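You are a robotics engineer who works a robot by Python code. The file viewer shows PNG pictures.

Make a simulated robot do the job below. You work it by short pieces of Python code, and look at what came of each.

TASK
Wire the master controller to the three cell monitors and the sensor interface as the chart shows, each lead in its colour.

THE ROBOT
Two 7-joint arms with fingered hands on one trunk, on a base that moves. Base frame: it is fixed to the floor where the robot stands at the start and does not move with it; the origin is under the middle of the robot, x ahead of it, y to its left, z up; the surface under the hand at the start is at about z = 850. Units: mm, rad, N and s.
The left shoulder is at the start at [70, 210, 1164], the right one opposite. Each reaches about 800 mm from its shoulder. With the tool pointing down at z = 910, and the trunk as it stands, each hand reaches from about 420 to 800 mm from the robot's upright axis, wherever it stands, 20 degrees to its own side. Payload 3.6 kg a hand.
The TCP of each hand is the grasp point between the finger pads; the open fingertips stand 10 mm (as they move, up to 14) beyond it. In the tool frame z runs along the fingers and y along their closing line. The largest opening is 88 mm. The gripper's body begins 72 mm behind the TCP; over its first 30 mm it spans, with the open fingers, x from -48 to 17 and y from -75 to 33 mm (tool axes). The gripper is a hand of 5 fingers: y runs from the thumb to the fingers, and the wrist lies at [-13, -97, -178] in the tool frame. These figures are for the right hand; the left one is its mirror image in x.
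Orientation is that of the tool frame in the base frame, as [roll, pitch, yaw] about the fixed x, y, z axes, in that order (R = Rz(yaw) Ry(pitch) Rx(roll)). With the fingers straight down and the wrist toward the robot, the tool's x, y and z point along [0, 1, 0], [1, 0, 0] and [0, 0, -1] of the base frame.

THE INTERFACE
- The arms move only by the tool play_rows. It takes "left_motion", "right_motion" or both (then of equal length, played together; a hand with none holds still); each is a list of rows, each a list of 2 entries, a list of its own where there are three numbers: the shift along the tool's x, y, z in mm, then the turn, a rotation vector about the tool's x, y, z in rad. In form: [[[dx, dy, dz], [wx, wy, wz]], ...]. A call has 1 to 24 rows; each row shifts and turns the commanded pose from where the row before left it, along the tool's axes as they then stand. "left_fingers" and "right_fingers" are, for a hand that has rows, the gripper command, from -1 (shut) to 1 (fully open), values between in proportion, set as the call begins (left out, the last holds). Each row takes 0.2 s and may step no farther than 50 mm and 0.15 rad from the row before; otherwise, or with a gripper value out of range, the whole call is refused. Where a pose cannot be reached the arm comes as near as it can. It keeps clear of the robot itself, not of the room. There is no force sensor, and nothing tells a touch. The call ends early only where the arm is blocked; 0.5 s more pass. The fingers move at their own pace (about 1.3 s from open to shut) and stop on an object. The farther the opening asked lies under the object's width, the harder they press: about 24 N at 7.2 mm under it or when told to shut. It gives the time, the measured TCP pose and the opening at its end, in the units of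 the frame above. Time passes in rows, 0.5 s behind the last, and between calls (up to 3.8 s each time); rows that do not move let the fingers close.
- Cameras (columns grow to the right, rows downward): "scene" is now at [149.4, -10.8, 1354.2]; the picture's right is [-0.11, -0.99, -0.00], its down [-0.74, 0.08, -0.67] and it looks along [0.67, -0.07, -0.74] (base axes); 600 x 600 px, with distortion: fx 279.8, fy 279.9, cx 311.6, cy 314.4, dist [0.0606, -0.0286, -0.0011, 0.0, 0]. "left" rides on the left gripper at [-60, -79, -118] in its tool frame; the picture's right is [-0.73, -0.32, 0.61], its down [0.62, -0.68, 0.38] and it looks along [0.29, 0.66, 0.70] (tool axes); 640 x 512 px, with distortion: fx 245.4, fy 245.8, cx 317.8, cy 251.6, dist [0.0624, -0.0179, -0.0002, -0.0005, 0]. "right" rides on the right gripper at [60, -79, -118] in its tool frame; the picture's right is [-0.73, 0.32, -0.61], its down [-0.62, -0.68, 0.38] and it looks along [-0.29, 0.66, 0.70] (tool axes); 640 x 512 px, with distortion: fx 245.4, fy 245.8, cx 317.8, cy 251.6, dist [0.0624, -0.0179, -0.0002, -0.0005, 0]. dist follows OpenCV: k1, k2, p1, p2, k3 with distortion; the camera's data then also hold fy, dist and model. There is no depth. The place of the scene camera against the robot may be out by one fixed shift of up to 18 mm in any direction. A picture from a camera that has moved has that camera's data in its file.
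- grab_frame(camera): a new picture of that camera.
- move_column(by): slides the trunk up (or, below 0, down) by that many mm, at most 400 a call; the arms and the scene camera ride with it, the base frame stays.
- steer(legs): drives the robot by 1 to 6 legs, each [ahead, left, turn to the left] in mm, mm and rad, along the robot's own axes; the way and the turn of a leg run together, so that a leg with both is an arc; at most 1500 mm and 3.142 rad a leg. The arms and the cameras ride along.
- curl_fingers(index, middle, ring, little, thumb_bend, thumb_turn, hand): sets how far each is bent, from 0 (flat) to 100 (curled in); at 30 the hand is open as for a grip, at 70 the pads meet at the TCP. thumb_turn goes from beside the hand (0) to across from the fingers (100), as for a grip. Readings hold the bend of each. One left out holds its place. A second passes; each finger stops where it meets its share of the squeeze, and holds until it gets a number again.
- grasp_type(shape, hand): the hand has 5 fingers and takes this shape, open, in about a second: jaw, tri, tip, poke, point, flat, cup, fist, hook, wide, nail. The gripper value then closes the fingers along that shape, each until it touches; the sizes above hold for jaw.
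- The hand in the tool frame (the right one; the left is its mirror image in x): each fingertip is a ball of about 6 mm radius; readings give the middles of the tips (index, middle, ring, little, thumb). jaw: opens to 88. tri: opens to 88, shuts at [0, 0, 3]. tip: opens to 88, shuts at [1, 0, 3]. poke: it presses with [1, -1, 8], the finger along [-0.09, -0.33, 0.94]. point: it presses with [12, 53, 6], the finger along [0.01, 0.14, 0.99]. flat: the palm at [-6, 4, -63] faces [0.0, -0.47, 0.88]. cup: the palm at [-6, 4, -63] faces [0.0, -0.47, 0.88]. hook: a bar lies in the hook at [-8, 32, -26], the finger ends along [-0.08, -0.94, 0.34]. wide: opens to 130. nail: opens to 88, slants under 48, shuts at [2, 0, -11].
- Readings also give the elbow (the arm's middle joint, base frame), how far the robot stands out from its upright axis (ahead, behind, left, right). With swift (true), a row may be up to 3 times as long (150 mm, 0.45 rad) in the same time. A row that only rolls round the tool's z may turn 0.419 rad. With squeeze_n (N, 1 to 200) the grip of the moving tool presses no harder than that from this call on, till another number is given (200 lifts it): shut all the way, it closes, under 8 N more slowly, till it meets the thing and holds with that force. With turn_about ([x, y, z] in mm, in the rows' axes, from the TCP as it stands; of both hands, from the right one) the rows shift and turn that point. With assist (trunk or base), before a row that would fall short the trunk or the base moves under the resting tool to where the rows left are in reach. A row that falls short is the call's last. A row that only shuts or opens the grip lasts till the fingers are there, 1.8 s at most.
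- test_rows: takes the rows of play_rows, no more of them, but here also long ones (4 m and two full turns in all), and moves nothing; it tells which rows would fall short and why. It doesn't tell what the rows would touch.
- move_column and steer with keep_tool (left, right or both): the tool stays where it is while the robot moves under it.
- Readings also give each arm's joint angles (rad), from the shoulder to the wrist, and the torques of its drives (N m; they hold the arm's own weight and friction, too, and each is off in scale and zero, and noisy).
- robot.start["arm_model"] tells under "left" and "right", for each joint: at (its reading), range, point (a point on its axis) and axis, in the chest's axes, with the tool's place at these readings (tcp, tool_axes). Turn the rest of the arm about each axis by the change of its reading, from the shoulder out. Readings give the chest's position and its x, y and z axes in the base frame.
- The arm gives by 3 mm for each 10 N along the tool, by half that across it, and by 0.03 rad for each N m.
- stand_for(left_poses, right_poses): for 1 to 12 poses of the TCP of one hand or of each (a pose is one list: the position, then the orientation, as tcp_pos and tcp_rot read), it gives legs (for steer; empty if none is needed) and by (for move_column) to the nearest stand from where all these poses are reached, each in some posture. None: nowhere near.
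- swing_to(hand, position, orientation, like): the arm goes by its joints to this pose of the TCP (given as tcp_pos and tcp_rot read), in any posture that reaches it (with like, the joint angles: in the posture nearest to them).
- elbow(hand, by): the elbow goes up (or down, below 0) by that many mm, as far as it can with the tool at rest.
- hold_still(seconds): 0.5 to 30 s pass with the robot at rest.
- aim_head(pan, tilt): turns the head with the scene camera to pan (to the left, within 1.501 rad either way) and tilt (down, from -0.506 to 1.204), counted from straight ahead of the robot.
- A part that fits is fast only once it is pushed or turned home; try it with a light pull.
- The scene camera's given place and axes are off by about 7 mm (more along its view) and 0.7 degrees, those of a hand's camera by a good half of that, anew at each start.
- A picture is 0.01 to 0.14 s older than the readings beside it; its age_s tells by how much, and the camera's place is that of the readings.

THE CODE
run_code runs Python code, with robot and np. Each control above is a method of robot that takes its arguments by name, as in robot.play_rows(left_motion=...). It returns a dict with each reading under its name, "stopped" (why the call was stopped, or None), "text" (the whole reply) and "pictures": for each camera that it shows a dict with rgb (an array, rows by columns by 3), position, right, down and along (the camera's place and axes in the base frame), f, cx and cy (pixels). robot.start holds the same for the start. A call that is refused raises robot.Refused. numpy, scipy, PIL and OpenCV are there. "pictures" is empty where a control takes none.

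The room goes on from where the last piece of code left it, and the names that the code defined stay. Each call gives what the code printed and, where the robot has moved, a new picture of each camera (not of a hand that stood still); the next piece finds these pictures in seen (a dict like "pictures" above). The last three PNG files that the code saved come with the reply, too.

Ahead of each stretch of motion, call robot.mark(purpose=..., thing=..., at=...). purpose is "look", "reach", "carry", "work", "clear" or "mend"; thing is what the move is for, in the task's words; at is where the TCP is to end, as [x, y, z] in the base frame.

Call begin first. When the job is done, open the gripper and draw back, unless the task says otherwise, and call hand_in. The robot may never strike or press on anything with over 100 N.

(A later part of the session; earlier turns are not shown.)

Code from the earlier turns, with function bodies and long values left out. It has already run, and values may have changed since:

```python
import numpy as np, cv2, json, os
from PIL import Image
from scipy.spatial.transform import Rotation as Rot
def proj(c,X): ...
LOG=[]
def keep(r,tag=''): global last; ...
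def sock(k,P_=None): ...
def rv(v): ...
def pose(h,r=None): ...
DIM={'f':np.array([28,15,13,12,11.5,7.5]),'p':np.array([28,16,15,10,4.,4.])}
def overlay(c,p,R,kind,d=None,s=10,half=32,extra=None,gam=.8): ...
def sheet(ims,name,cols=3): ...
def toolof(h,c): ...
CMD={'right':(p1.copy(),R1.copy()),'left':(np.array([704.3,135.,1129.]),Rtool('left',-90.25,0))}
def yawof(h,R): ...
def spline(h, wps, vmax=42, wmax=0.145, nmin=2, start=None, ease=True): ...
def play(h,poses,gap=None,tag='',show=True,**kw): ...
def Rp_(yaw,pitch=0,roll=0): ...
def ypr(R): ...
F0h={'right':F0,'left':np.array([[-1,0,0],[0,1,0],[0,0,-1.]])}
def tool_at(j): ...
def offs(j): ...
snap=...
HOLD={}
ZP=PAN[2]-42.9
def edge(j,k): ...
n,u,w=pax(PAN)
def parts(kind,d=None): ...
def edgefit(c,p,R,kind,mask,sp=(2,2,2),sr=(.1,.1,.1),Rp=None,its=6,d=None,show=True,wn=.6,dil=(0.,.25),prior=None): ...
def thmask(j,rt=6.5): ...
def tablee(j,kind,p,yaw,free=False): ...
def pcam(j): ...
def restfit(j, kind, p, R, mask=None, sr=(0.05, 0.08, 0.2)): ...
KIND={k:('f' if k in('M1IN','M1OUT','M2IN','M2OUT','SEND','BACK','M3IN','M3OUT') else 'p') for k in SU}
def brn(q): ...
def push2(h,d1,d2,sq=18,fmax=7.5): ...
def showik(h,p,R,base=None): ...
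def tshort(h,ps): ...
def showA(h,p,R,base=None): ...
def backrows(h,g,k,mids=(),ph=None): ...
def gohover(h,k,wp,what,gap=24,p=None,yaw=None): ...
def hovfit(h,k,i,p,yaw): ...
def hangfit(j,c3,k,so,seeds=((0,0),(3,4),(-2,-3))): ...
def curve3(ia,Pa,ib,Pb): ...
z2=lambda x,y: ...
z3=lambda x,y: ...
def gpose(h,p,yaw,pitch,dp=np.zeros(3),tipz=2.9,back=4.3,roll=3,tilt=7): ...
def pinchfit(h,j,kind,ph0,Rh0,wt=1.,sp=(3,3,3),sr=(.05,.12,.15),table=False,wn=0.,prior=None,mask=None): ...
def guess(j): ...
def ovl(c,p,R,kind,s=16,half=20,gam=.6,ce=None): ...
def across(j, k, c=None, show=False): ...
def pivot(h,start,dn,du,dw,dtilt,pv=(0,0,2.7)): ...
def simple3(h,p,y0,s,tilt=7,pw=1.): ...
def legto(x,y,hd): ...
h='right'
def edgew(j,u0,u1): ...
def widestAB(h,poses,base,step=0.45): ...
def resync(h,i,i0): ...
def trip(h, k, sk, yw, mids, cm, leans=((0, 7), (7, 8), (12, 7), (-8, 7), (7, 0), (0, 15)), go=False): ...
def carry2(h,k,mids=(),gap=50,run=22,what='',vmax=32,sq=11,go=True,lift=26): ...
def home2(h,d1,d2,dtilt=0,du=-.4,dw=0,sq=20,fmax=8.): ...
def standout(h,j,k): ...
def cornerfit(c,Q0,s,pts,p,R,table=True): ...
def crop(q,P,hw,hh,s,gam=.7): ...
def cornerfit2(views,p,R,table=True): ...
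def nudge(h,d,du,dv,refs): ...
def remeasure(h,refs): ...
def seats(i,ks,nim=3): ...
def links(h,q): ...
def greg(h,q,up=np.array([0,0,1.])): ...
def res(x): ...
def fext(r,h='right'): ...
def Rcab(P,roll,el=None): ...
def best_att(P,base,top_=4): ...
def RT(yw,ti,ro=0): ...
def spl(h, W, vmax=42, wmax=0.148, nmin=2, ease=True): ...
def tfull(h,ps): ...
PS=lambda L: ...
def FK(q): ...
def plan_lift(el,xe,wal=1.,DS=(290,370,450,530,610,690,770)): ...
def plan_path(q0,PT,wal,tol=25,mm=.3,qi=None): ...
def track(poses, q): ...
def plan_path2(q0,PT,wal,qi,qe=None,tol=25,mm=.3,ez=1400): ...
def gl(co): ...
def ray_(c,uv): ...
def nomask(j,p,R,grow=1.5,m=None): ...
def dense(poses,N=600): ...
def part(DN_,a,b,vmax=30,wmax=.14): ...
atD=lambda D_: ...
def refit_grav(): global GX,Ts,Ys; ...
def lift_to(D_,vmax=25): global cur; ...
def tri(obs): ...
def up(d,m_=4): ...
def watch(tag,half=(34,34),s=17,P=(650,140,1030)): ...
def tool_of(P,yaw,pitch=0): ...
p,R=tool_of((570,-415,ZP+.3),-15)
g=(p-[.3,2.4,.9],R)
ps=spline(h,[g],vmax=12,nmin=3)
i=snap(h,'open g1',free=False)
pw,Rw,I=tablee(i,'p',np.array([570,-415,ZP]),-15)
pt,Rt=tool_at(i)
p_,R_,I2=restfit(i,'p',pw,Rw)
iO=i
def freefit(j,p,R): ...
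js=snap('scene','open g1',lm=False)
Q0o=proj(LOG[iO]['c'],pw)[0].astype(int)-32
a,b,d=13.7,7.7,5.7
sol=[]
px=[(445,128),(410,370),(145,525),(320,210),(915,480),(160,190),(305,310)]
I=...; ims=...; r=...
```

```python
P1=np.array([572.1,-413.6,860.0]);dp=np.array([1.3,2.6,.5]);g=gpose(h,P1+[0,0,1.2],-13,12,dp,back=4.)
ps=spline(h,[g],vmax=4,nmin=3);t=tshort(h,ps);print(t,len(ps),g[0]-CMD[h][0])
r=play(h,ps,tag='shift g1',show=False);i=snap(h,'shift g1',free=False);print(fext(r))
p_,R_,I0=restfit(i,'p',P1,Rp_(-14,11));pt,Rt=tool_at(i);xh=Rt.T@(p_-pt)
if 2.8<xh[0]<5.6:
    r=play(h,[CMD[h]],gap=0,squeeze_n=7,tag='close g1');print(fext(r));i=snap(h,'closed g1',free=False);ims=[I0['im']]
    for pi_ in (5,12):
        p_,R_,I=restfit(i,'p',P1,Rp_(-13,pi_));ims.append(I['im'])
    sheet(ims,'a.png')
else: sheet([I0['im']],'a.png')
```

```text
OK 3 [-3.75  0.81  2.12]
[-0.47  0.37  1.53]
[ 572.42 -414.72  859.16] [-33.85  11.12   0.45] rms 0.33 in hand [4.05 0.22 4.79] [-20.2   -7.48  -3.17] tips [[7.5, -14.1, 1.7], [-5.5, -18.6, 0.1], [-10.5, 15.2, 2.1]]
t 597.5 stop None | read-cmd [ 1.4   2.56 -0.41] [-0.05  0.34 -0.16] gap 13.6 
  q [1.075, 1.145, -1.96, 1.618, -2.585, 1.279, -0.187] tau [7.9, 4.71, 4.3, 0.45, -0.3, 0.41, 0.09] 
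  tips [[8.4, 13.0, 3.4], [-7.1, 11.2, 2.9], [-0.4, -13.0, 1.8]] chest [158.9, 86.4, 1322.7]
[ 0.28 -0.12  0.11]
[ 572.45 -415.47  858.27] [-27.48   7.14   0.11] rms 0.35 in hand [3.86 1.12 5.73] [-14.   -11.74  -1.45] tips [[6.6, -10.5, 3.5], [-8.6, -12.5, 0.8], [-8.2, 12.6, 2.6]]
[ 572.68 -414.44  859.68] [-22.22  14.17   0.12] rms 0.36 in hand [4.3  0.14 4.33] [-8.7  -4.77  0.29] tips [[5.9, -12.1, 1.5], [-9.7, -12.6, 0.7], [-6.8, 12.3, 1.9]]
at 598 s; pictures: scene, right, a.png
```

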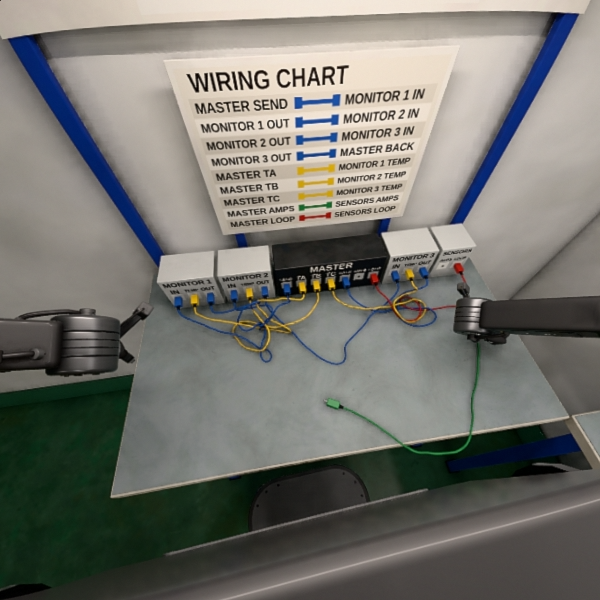

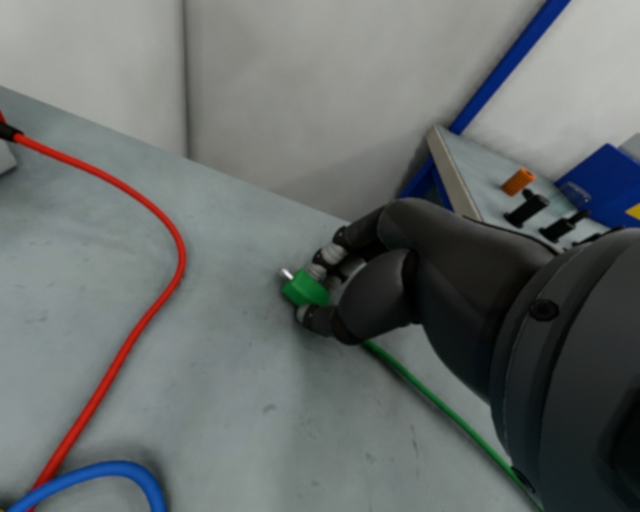

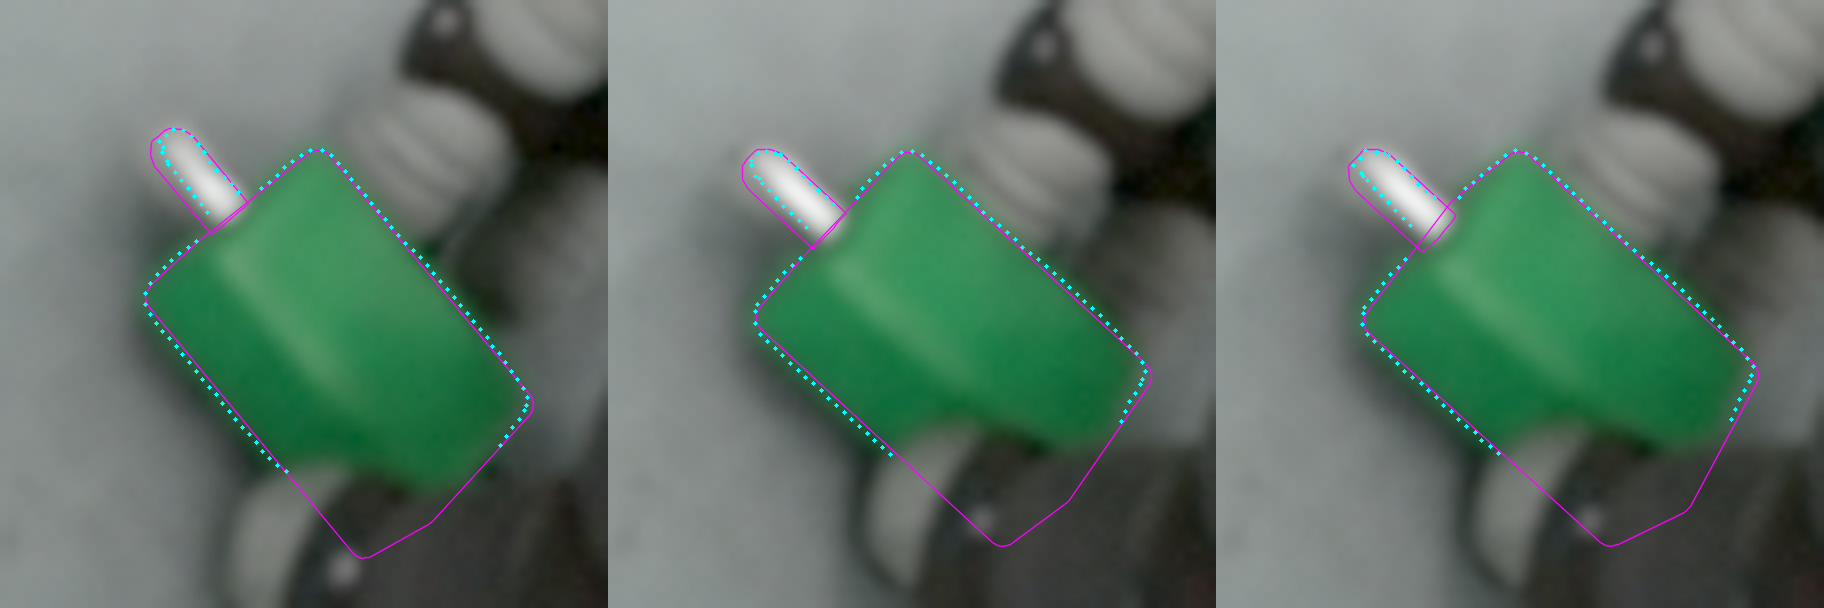

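```python
import inspect
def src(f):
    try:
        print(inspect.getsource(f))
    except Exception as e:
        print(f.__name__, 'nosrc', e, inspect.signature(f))
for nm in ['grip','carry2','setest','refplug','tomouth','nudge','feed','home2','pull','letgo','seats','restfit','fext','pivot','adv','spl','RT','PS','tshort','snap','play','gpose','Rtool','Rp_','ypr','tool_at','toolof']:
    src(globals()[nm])
```

```text
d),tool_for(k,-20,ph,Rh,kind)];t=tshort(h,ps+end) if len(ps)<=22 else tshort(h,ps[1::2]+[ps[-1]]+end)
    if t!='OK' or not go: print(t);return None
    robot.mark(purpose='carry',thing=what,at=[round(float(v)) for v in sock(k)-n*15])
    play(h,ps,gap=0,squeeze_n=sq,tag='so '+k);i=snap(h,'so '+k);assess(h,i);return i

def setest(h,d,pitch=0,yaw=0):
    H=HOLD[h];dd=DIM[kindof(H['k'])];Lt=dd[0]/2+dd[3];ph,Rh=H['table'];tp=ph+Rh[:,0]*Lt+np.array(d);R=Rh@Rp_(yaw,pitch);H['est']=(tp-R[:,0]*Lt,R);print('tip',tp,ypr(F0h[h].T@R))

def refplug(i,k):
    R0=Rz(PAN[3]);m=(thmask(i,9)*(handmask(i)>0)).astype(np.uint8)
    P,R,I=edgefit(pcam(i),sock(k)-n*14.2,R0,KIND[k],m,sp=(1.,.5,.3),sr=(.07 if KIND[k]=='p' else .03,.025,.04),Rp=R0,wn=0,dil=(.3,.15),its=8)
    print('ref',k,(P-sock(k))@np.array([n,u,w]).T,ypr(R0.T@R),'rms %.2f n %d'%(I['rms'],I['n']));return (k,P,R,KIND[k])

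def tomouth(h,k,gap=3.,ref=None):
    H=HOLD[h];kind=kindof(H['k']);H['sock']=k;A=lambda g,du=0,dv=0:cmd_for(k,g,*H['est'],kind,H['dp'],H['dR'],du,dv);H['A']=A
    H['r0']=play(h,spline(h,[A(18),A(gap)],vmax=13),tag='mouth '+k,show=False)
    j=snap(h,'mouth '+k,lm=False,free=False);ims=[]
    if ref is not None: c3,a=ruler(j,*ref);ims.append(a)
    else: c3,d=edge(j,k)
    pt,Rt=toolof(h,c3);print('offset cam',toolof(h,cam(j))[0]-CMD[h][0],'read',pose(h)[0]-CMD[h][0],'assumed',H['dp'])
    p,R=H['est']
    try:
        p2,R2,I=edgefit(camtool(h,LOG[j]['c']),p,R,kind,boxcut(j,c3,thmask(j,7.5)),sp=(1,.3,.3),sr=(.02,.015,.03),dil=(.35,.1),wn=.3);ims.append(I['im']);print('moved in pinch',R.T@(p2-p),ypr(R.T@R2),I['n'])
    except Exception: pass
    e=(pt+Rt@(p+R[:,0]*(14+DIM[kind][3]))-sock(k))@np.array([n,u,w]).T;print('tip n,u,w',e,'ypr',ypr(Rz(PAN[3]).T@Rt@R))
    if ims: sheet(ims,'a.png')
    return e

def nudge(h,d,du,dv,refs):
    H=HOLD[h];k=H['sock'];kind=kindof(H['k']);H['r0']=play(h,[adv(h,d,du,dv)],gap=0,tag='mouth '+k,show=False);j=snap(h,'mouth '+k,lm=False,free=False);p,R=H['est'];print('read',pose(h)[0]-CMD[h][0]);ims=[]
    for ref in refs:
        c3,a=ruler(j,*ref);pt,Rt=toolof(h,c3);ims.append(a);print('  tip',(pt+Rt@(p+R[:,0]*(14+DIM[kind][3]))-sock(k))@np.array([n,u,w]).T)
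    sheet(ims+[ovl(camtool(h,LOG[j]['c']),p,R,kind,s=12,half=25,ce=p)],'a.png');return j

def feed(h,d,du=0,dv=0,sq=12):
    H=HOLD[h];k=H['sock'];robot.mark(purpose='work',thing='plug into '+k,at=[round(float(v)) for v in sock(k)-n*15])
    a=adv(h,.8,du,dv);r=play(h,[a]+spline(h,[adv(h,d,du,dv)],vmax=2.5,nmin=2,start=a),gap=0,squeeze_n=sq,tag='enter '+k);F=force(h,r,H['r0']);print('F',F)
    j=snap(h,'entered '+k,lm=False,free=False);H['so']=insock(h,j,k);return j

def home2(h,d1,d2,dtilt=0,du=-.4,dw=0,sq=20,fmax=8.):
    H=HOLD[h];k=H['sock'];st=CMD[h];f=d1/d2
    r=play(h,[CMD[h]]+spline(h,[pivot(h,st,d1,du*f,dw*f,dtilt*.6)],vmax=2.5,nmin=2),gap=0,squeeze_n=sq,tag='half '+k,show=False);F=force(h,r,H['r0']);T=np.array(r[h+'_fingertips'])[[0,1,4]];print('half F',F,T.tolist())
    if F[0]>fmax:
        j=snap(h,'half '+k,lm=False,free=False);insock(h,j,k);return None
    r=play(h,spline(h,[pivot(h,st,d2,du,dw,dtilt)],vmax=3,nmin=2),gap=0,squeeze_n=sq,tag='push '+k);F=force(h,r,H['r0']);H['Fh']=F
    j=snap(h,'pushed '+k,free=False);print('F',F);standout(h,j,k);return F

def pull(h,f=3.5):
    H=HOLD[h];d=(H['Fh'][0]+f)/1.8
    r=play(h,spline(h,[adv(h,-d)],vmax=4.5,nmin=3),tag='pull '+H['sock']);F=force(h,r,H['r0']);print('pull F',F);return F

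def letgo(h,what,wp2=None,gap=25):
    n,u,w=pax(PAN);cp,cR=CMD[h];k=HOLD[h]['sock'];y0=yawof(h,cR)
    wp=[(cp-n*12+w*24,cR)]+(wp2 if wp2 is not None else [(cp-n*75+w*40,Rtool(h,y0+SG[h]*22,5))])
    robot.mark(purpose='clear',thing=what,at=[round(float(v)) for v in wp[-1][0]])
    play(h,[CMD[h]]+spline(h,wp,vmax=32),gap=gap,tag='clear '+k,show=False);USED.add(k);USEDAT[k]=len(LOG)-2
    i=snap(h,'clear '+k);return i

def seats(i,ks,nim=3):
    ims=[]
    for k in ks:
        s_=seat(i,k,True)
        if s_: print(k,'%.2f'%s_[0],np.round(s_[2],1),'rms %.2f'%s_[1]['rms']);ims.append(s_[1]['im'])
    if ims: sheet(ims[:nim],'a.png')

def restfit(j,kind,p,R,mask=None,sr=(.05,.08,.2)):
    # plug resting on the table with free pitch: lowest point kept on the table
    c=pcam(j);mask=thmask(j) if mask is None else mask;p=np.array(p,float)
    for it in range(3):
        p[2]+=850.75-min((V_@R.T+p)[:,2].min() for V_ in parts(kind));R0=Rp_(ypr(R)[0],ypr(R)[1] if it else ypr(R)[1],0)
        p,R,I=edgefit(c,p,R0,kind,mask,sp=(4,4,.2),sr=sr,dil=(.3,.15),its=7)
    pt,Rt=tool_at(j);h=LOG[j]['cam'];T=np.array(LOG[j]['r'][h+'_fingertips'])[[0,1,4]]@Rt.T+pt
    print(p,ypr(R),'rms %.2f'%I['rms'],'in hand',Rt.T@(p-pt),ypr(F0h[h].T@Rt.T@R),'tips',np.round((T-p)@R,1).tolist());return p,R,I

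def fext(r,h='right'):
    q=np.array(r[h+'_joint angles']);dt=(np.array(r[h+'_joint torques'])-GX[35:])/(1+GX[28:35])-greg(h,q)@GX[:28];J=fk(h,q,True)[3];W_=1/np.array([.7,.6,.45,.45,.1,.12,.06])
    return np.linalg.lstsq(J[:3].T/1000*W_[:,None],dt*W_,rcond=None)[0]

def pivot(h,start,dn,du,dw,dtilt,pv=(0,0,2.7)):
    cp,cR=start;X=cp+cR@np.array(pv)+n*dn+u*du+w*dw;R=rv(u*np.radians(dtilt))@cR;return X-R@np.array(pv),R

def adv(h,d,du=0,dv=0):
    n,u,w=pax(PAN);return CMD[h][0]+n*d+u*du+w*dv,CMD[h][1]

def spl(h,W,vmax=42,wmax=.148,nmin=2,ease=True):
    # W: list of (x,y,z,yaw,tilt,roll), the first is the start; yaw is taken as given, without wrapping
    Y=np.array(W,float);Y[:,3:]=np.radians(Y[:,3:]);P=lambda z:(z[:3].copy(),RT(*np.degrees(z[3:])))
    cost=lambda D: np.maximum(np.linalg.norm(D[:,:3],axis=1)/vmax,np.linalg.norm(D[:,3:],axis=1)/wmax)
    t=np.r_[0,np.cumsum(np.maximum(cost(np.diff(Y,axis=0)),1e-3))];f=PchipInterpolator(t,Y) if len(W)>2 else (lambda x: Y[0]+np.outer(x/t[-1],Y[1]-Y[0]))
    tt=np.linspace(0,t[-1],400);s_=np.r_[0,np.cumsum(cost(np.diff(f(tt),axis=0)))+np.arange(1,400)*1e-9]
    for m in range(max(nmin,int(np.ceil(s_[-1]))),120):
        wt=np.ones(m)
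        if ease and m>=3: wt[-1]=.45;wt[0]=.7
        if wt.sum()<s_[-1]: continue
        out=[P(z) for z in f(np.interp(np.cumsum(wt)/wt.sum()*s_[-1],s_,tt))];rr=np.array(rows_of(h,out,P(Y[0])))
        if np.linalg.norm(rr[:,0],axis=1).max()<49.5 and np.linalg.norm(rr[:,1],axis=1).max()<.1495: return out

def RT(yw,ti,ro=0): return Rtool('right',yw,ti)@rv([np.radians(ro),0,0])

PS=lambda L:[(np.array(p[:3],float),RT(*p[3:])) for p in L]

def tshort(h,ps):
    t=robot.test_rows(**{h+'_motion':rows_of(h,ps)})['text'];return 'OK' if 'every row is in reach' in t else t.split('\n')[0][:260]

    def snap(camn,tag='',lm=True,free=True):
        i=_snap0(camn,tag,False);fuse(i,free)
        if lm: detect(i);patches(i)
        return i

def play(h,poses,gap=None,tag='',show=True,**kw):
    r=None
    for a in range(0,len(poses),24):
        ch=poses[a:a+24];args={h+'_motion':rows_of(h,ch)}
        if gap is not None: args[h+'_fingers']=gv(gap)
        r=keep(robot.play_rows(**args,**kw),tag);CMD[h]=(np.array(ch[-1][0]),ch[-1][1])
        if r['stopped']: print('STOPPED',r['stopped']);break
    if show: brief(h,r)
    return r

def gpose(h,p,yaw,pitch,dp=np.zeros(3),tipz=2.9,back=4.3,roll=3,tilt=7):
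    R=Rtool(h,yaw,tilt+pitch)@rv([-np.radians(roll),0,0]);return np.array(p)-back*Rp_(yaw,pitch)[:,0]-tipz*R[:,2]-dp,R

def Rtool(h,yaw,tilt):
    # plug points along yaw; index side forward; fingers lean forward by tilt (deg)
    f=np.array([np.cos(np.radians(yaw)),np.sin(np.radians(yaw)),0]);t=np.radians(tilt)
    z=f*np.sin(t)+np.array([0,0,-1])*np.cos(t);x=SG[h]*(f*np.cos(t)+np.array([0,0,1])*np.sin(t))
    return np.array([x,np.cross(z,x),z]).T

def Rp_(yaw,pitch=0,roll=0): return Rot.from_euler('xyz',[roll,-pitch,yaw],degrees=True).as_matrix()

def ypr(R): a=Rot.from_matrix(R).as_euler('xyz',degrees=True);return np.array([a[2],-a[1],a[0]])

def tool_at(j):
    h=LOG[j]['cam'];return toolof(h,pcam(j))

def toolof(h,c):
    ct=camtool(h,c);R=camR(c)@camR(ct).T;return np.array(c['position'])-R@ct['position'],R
at 598 s; pictures: none, as the robot has not moved
```

```python
h='right'
for j in range(len(LOG)-8,len(LOG)): print(j,LOG[j]['cam'],LOG[j].get('tag'))
print(CMD[h][0],pose(h)[0],fext(last),last['right_fingertips'])
print({k:(v if not callable(v) else 'f') for k,v in HOLD[h].items()})
print(DIM,KIND['SAMPS'],sock('SAMPS'),sock('AMPS'))
```

```text
287 scene free g1
288 scene free g1
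289 right low g1
290 scene low g1
291 right open g1
292 scene open g1
293 right shift g1
294 right closed g1
[ 566.1  -414.96  862.61] [ 567.5 -412.4  862.2] [ 0.28 -0.12  0.11] [[8.4, 13.0, 3.4], [-7.1, 11.2, 2.9], [-21.2, -5.9, -47.9], [-29.5, -6.4, -54.0], [-0.4, -13.0, 1.8]]
{'k': 'g1', 'i': 265, 'table': (array([3.93, 2.19, 5.17]), array([[ 1.  ,  0.01,  0.04],
       [ 0.01, -1.  ,  0.05],
       [ 0.04, -0.05, -1.  ]])), 'free': (array([3.93, 2.19, 5.17]), array([[ 1.  ,  0.01,  0.04],
       [ 0.01, -1.  ,  0.05],
       [ 0.04, -0.05, -1.  ]])), 'dil': np.float64(0.35827758671563714)}
{'f': array([27.8, 15.7, 11.7, 11.5, 11.9,  7. ,  1.2]), 'p': array([28. , 16.2, 11.7,  9. ,  3.8,  2. ,  1.2])} p [ 756.45 -390.03  899.65] [ 766.41 -150.24  899.65]
at 598 s; pictures: none, as the robot has not moved
```

```python
i=snap(h,'closed g1 b',free=False)
from PIL import Image
Image.fromarray(LOG[i]['c']['rgb']).resize((1280,1024),Image.LANCZOS).save('b.png')
p,R,I=restfit(i,'p',(572.5,-415,858),Rp_(-21,12))
sheet([I['im']],'a.png')
s=snap('scene','closed g1 b')
Image.fromarray(LOG[s]['c']['rgb']).resize((1200,1200),Image.LANCZOS).save('c.png')
print(yawof(h,CMD[h][1]))
```

```text
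[ 572.6  -414.61  859.37] [-23.54  12.55   0.1 ] rms 0.36 in hand [4.17 0.31 4.61] [-9.98 -6.39 -0.16] tips [[6.2, -11.8, 1.9], [-9.3, -12.7, 0.6], [-7.1, 12.3, 2.1]]
-13.0
at 598 s; pictures: b.png, a.png, c.png
```

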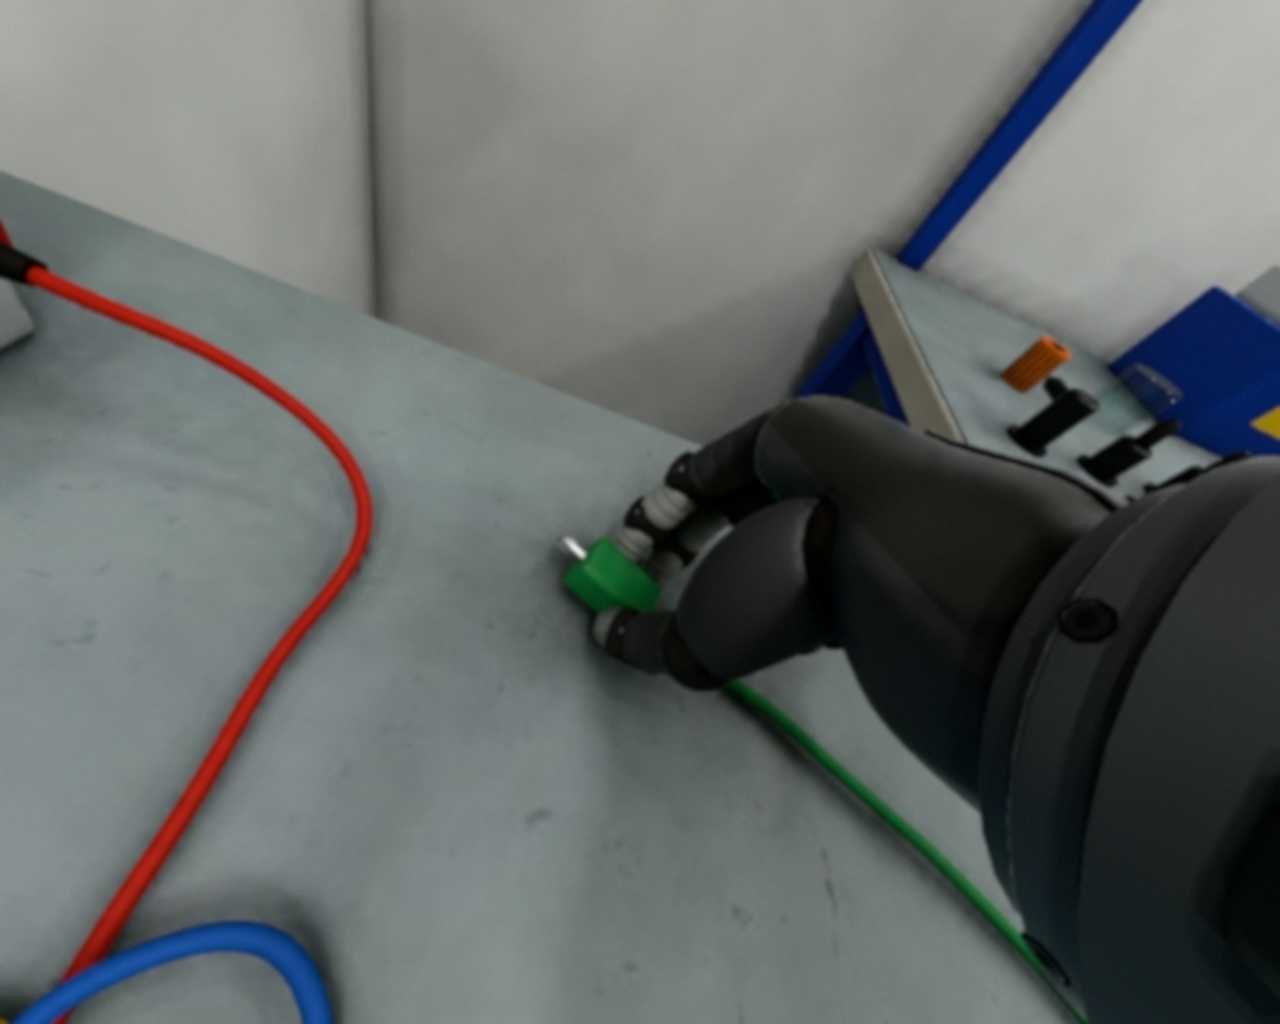

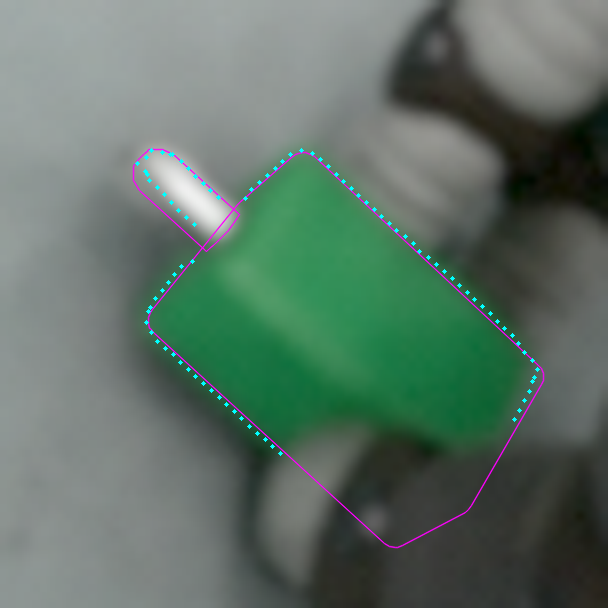

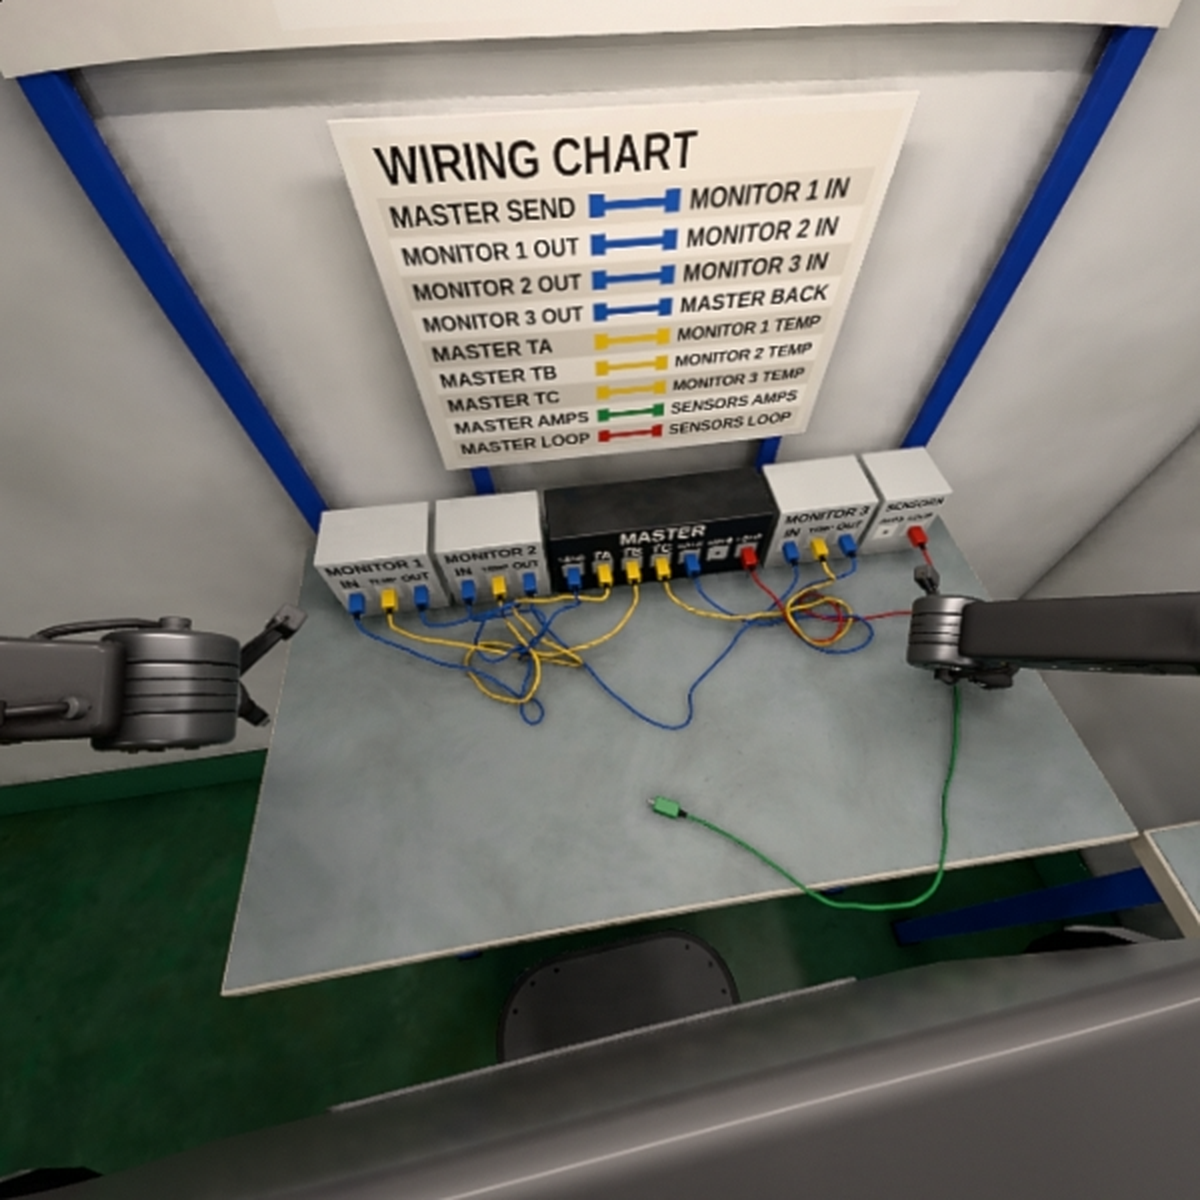

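```python
pt,Rt=tool_at(i);ph=Rt.T@(p-pt);Rh=Rt.T@R
Rh_=Rh@Rp_(1.5,0)
Rw=Rp_(-19,-2.5);Rn=Rw@Rh_.T
pc=np.array([574,-415,850.75+5.85+14*np.sin(np.radians(2.5))-0.6])
dpv=pt-CMD[h][0];print(dpv,ypr(CMD[h][1].T@Rt))
dR_=Rt@CMD[h][1].T
tgt=(pc-Rn@ph-dpv,dR_.T@Rn)
mid=((CMD[h][0]+tgt[0])/2+[0,0,1.2],Rot.from_matrix([CMD[h][1],tgt[1]]).mean().as_matrix())
ps=spline(h,[mid,tgt],vmax=3,wmax=.09,nmin=4)
for q_ in ps: print(np.round(q_[0],1),np.round(ypr(q_[1]@Rh),1),np.round(q_[0]+dpv+q_[1]@ph,1))
print(tshort(h,ps))
```

```text
[ 1.34  2.12 -0.22] [ 0.    0.31 -0.15]
[ 566.6 -415.2  863. ] [-22.8   9.5   0.2] [ 573.  -414.7  859.5]
[ 567.3 -415.5  863.1] [-21.8   4.7   0.1] [ 573.4 -414.8  859.1]
[ 568.  -415.8  862. ] [-20.9  -0.1   0.1] [ 573.8 -414.9  857.6]
[ 568.3 -416.   861.2] [-20.4  -2.2   0.1] [ 574.  -415.   856.6]
OK
at 598 s; pictures: scene
```

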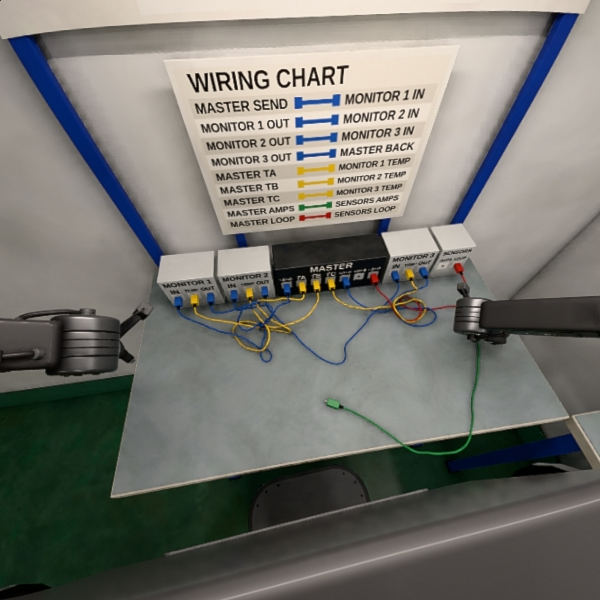

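```python
robot.mark(purpose='mend',thing='green plug: level it in the pinch',at=[568,-416,861])
r=play(h,ps,gap=0,squeeze_n=11,tag='level g1');print(fext(r),r['right_fingertips'])
i=snap(h,'level g1',free=False)
p,R,I=restfit(i,'p',(574,-415,857),Rp_(-20,-2))
p2,R2,I2=tablee(i,'p',p,ypr(R)[0]);pt,Rt=tool_at(i);print(p2,ypr(R2),I2['rms'],Rt.T@(p2-pt),ypr(F0h[h].T@Rt.T@R2))
sheet([I['im'],I2['im']],'a.png')
```

```text
t 599.0 stop None | read-cmd [1.77 3.55 1.25] [ 0.16  0.07 -0.37] gap 11.8 
  q [1.133, 1.11, -1.937, 1.494, -2.321, 1.264, -0.56] tau [8.91, 4.66, 4.22, 0.13, -0.2, 0.42, 0.07] 
  tips [[7.2, 11.7, 3.0], [-8.2, 9.5, 3.2], [-0.4, -13.0, 1.8]] chest [159.1, 86.4, 1322.7]
[-0.27 -0.28  0.17] [[7.2, 11.7, 3.0], [-8.2, 9.5, 3.2], [-21.0, -4.0, -54.8], [-30.8, -5.2, -59.2], [-0.4, -13.0, 1.8]]
[ 574.28 -414.84  856.83] [-17.78   0.55   0.61] rms 0.25 in hand [4.   0.94 5.95] [-7.01 -3.43  0.51] tips [[4.3, -10.3, 3.3], [-11.2, -10.0, 2.2], [-6.3, 13.3, 3.7]]
[ 574.25 -414.91  856.75] [-17.95   0.     0.  ] 0.25972539550006823 [3.98 1.02 6.03] [-7.19 -3.99 -0.12]
at 599 s; pictures: scene, right, a.png
```

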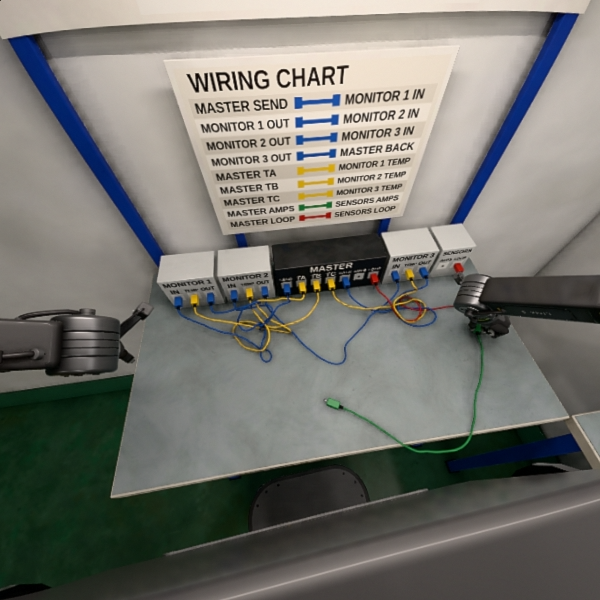

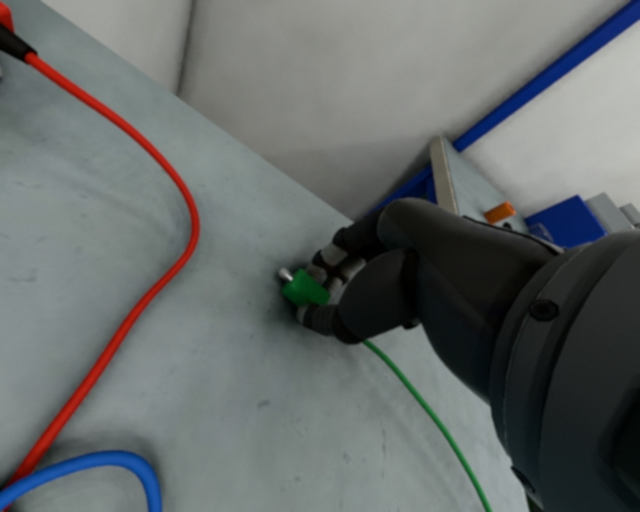

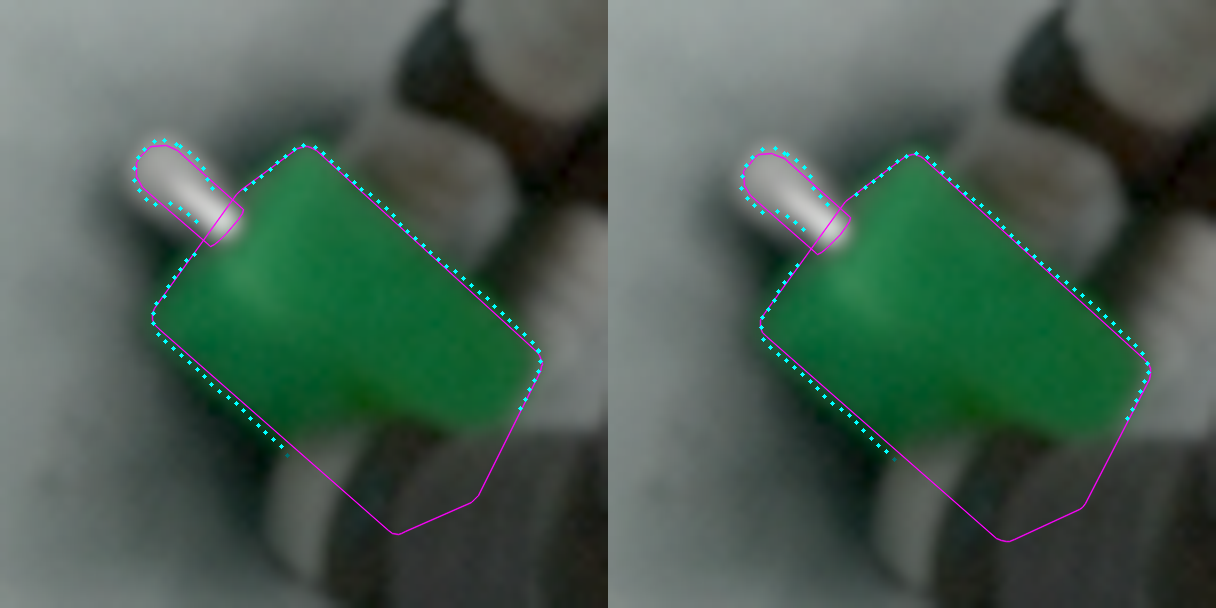

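```python
T=np.array(LOG[265]['r']['right_fingertips'])[[0,1,4]];ph0,Rh0=HOLD[h]['table'];print('earlier grip',T.tolist(),np.round((T-ph0)@Rh0,1).tolist())
ia=i
r=play(h,[(CMD[h][0]-[0,0,.9],CMD[h][1]),(CMD[h][0]-[0,0,1.6],CMD[h][1])],gap=0,squeeze_n=11,tag='level g1');print(fext(r),r['right_fingertips'])
i=snap(h,'level g1',free=False)
p,R,I=restfit(i,'p',(574,-415,857),Rp_(-19,-1))
p2,R2,I2=tablee(i,'p',p,ypr(R)[0]);pt,Rt=tool_at(i);print(p2,ypr(R2),I2['rms'],Rt.T@(p2-pt),ypr(F0h[h].T@Rt.T@R2))
sheet([I['im'],I2['im']],'a.png')
```

```text
earlier grip [[6.7, 12.7, 3.1], [-6.8, 13.0, 3.7], [0.0, -10.8, 2.0]] [[2.8, -10.3, 2.8], [-10.7, -10.9, 1.6], [-4.2, 13.1, 2.3]]
t 599.5 stop None | read-cmd [2.07 2.75 1.95] [ 0.16  0.07 -0.37] gap 11.8 
  q [1.129, 1.107, -1.939, 1.489, -2.321, 1.26, -0.56] tau [8.19, 4.27, 4.21, -0.12, -0.25, 0.25, 0.1] 
  tips [[7.2, 11.7, 3.0], [-8.2, 9.5, 3.2], [-0.4, -13.0, 1.8]] chest [159.0, 86.5, 1322.8]
[ 0.66 -0.93 -2.  ] [[7.2, 11.7, 3.0], [-8.2, 9.5, 3.2], [-21.0, -4.0, -54.8], [-30.8, -5.2, -59.2], [-0.4, -13.0, 1.8]]
[ 574.7  -414.04  857.24] [-16.04   3.61   0.6 ] rms 0.22 in hand [ 4.59 -0.14  4.25] [-5.25 -0.37  0.66] tips [[3.7, -11.5, 1.4], [-11.9, -10.8, 1.1], [-6.2, 12.4, 2.3]]
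[ 574.47 -414.35  856.75] [-18.52   0.     0.  ] 0.23527228897306857 [4.38 0.22 4.73] [-7.72 -3.98 -0.11]
at 600 s; pictures: scene, a.png
```

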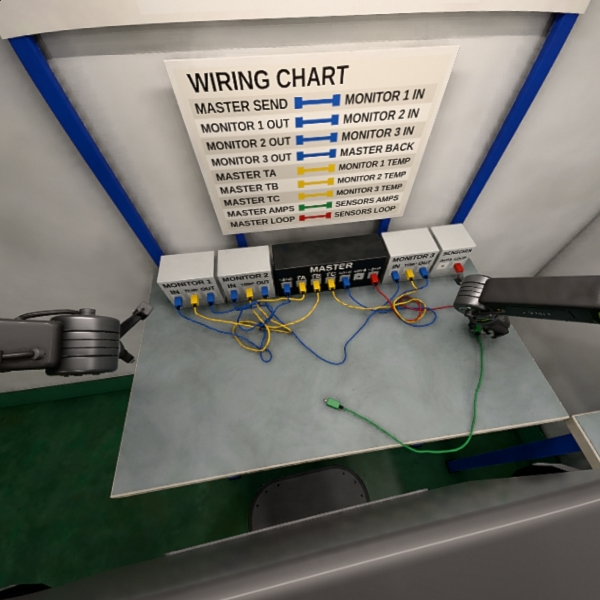

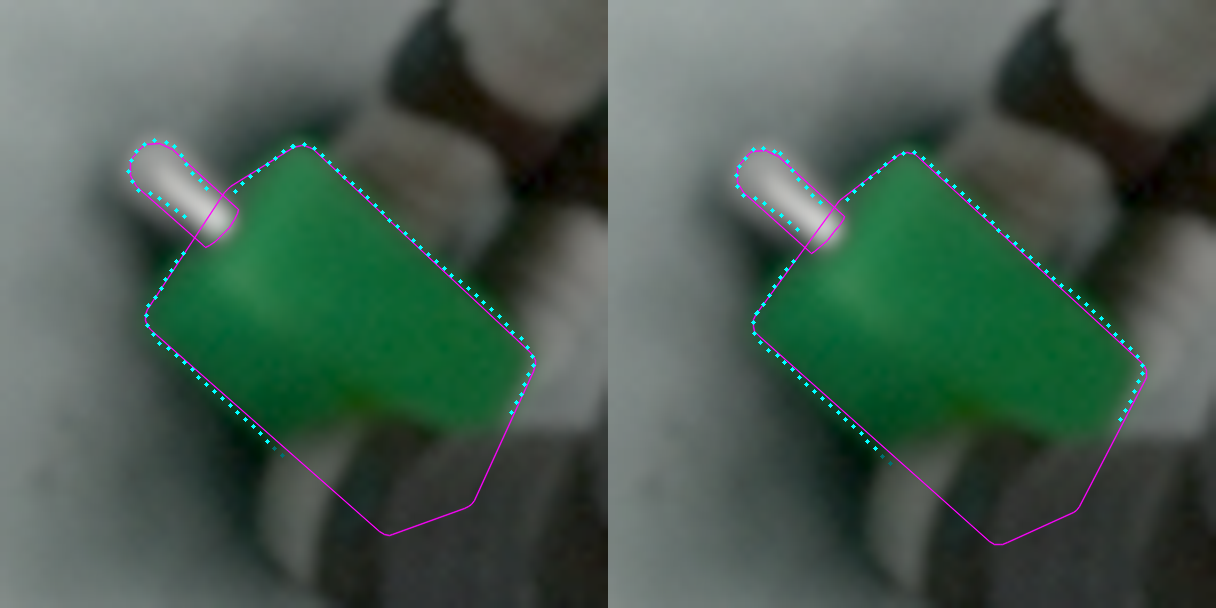

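```python
ph=Rt.T@(p2-pt);Rh=Rt.T@R2
HOLD[h]=dict(k='g1',i=i,table=(ph,Rh),free=(ph,Rh),dil=I2['dil'])
for j,L in enumerate(LOG):
    if L['cam'] in('left','right') and L.get('tag','').startswith('pushed'):
        hh=L['cam'];k=L['tag'].split()[1]
        try:
            c2,d_=edge(j,k);pt_,Rt_=toolof(hh,c2)
        except Exception as ex:
            print(j,'x');continue
        sg=1 if hh=='right' else -1
        P=[np.array(v)*[sg,1,1] for v in((7,32,-14),(9,50,-42))]
        print(j,hh,k,'tcp %.1f'%((sock(k)-pt_)@n),'y.n %.1f z.n %.1f'%(np.degrees(Rt_[:,1]@n),np.degrees(Rt_[:,2]@n)),'DIP,PIP to panel',[round(float((sock(k)-pt_-Rt_@v)@n),1) for v in P],np.array(L['r'][hh+'_fingertips'])[0])
```

```text
80 left TB tcp 17.7 y.n -0.2 z.n 17.6 DIP,PIP to panel [15.4, 22.2] [-9.2 11.2  3.1]
81 left TB tcp 16.7 y.n -0.2 z.n 17.5 DIP,PIP to panel [14.4, 21.1] [-6.6 12.   3. ]
82 left TB tcp 13.2 y.n -0.3 z.n 17.4 DIP,PIP to panel [10.9, 17.6] [-7.  10.6  3.2]
91 left M2T tcp 16.2 y.n -5.1 z.n 6.6 DIP,PIP to panel [13.7, 16.6] [-4.6  8.8  2.4]
92 left M2T tcp 14.0 y.n -5.4 z.n 6.5 DIP,PIP to panel [11.7, 14.6] [-4.6  8.8  2.4]
104 left M2IN tcp 14.7 y.n -1.8 z.n 6.5 DIP,PIP to panel [10.4, 12.1] [-5.3  9.2  2.8]
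125 left M1OUT tcp 16.7 y.n 0.5 z.n 17.3 DIP,PIP to panel [14.0, 20.4] [-5.2  8.8  2.9]
148 left TA tcp 13.6 y.n -6.6 z.n 8.4 DIP,PIP to panel [12.5, 16.7] [-6.   9.1  3.2]
161 right M1IN tcp 14.4 y.n -6.5 z.n 7.8 DIP,PIP to panel [13.1, 16.9] [5.2 8.9 3.5]
169 right M1T tcp 14.5 y.n -8.1 z.n 7.4 DIP,PIP to panel [13.9, 18.1] [11.   5.4  3.7]
176 right M1T tcp 15.4 y.n -0.3 z.n 17.6 DIP,PIP to panel [13.2, 20.0] [ 7.2 10.   3.6]
196 right SEND tcp 12.4 y.n -0.4 z.n 10.5 DIP,PIP to panel [8.3, 11.6] [ 6.1 10.3  3. ]
207 right M3IN tcp 16.1 y.n 4.7 z.n 7.1 DIP,PIP to panel [8.3, 8.3] [ 6.6 10.3  2.9]
218 right BACK tcp 13.7 y.n 0.8 z.n 8.3 DIP,PIP to panel [8.4, 10.2] [7.  9.3 2.4]
227 right TC tcp 15.4 y.n 1.3 z.n 7.8 DIP,PIP to panel [9.7, 11.1] [7.6 8.2 2.8]
241 right LOOP tcp 18.1 y.n -2.0 z.n 7.4 DIP,PIP to panel [14.1, 16.4] [ 5.2 11.   3. ]
254 right M3T tcp 14.7 y.n -3.1 z.n 7.5 DIP,PIP to panel [11.3, 13.9] [10.5  8.5  3.2]
at 600 s; pictures: none, as the robot has not moved
```

```python
for j in (291,293):
    try: restfit(j,'p',(572.5,-415,859),Rp_(-21,12))
    except Exception as ex: print(j,ex)
Rh_t=F0h[h]@Rp_(-1,-9,0);ph_t=np.array([4.4,.6,4.8])
pf=np.array([573.5,-414.5,859.0]);Rf=Rp_(-20.5,11)
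Rn=Rf@Rh_t.T@rv([0,0,0]);dpv=np.array([1.4,2.2,-.1])
tgt=(pf-Rn@ph_t-dpv,Rn)
ps=[(CMD[h][0]+[0,0,.8],CMD[h][1])];ps+=spline(h,[tgt],vmax=3,wmax=.11,nmin=4,start=ps[0])
for q_ in ps: print(np.round(q_[0],1),np.round(ypr(q_[1]@F0h[h]),1))
print(tshort(h,ps))
```

```text
[ 572.19 -413.51  859.66] [-11.27  13.11  -1.35] rms 0.35 in hand [0.88 0.   1.51] [5.51 4.06 2.35] tips [[5.0, -16.1, -1.5], [-9.7, -15.0, -0.2], [0.7, 16.7, -0.6]]
[ 572.43 -414.69  859.21] [-33.81  11.17   0.47] rms 0.33 in hand [4.07 0.19 4.75] [-20.16  -7.43  -3.13] tips [[7.5, -14.1, 1.7], [-5.5, -18.6, 0.0], [-10.5, 15.2, 2.0]]
[ 568.3 -416.   860.4] [-10.4   4.2  -0.5]
[ 568.  -415.6  860.7] [-12.4   7.7  -0.4]
[ 567.5 -415.   861.3] [-15.3  12.7  -0.4]
[ 567.1 -414.4  861.9] [-18.1  17.7  -0.4]
[ 566.9 -414.2  862.1] [-19.4  20.   -0.4]
OK
at 600 s; pictures: scene
```

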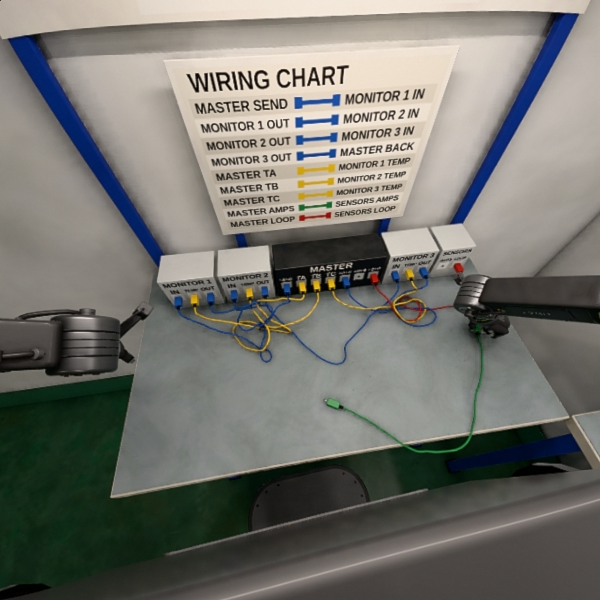

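```python
robot.mark(purpose='mend',thing='green plug: square the grip',at=[567,-414,862])
r=play(h,ps,gap=21,tag='square g1');print(fext(r),r['right_fingertips'])
i=snap(h,'square g1',free=False)
best=None
for y0 in (-12,-22,-32):
    p,R,I=restfit(i,'p',(573,-414.5,859),Rp_(y0,11))
    if best is None or I['rms']<best[2]['rms']: best=(p,R,I)
p,R,I=best
sheet([I['im']],'a.png')
```

```text
t 602.0 stop None | read-cmd [1.04 2.78 0.1 ] [-0.11  0.22 -0.28] gap 20.6 
  q [1.061, 1.136, -1.92, 1.595, -2.522, 1.286, -0.136] tau [8.22, 5.51, 4.56, 0.79, -0.3, 0.45, 0.09] 
  tips [[6.4, 16.6, 4.0], [-7.2, 16.7, 2.9], [-1.0, -16.4, 3.5]] chest [158.8, 86.5, 1322.7]
[-0.21  0.24  1.32] [[6.4, 16.6, 4.0], [-7.2, 16.7, 2.9], [-20.9, -6.4, -46.9], [-30.9, -7.1, -52.6], [-1.0, -16.4, 3.5]]
[ 572.27 -415.29  859.15] [-33.02  10.16   0.7 ] rms 0.34 in hand [3.69 1.28 4.57] [-13.22  -9.26  -3.28] tips [[6.0, -14.4, 0.7], [-7.3, -17.5, -0.5], [-8.7, 16.1, 0.6]]
[ 572.3  -415.41  859.04] [-33.48   9.43   0.75] rms 0.34 in hand [3.71 1.38 4.7 ] [-13.74  -9.96  -3.4 ] tips [[6.0, -14.2, 0.9], [-7.2, -17.5, -0.5], [-8.9, 16.1, 0.6]]
[ 572.17 -415.57  858.72] [-34.22   8.42   0.69] rms 0.33 in hand [3.54 1.57 4.98] [-14.56 -10.91  -3.72] tips [[6.2, -13.9, 1.3], [-6.9, -17.4, -0.3], [-9.0, 16.2, 0.8]]
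at 602 s; pictures: scene, right, a.png
```

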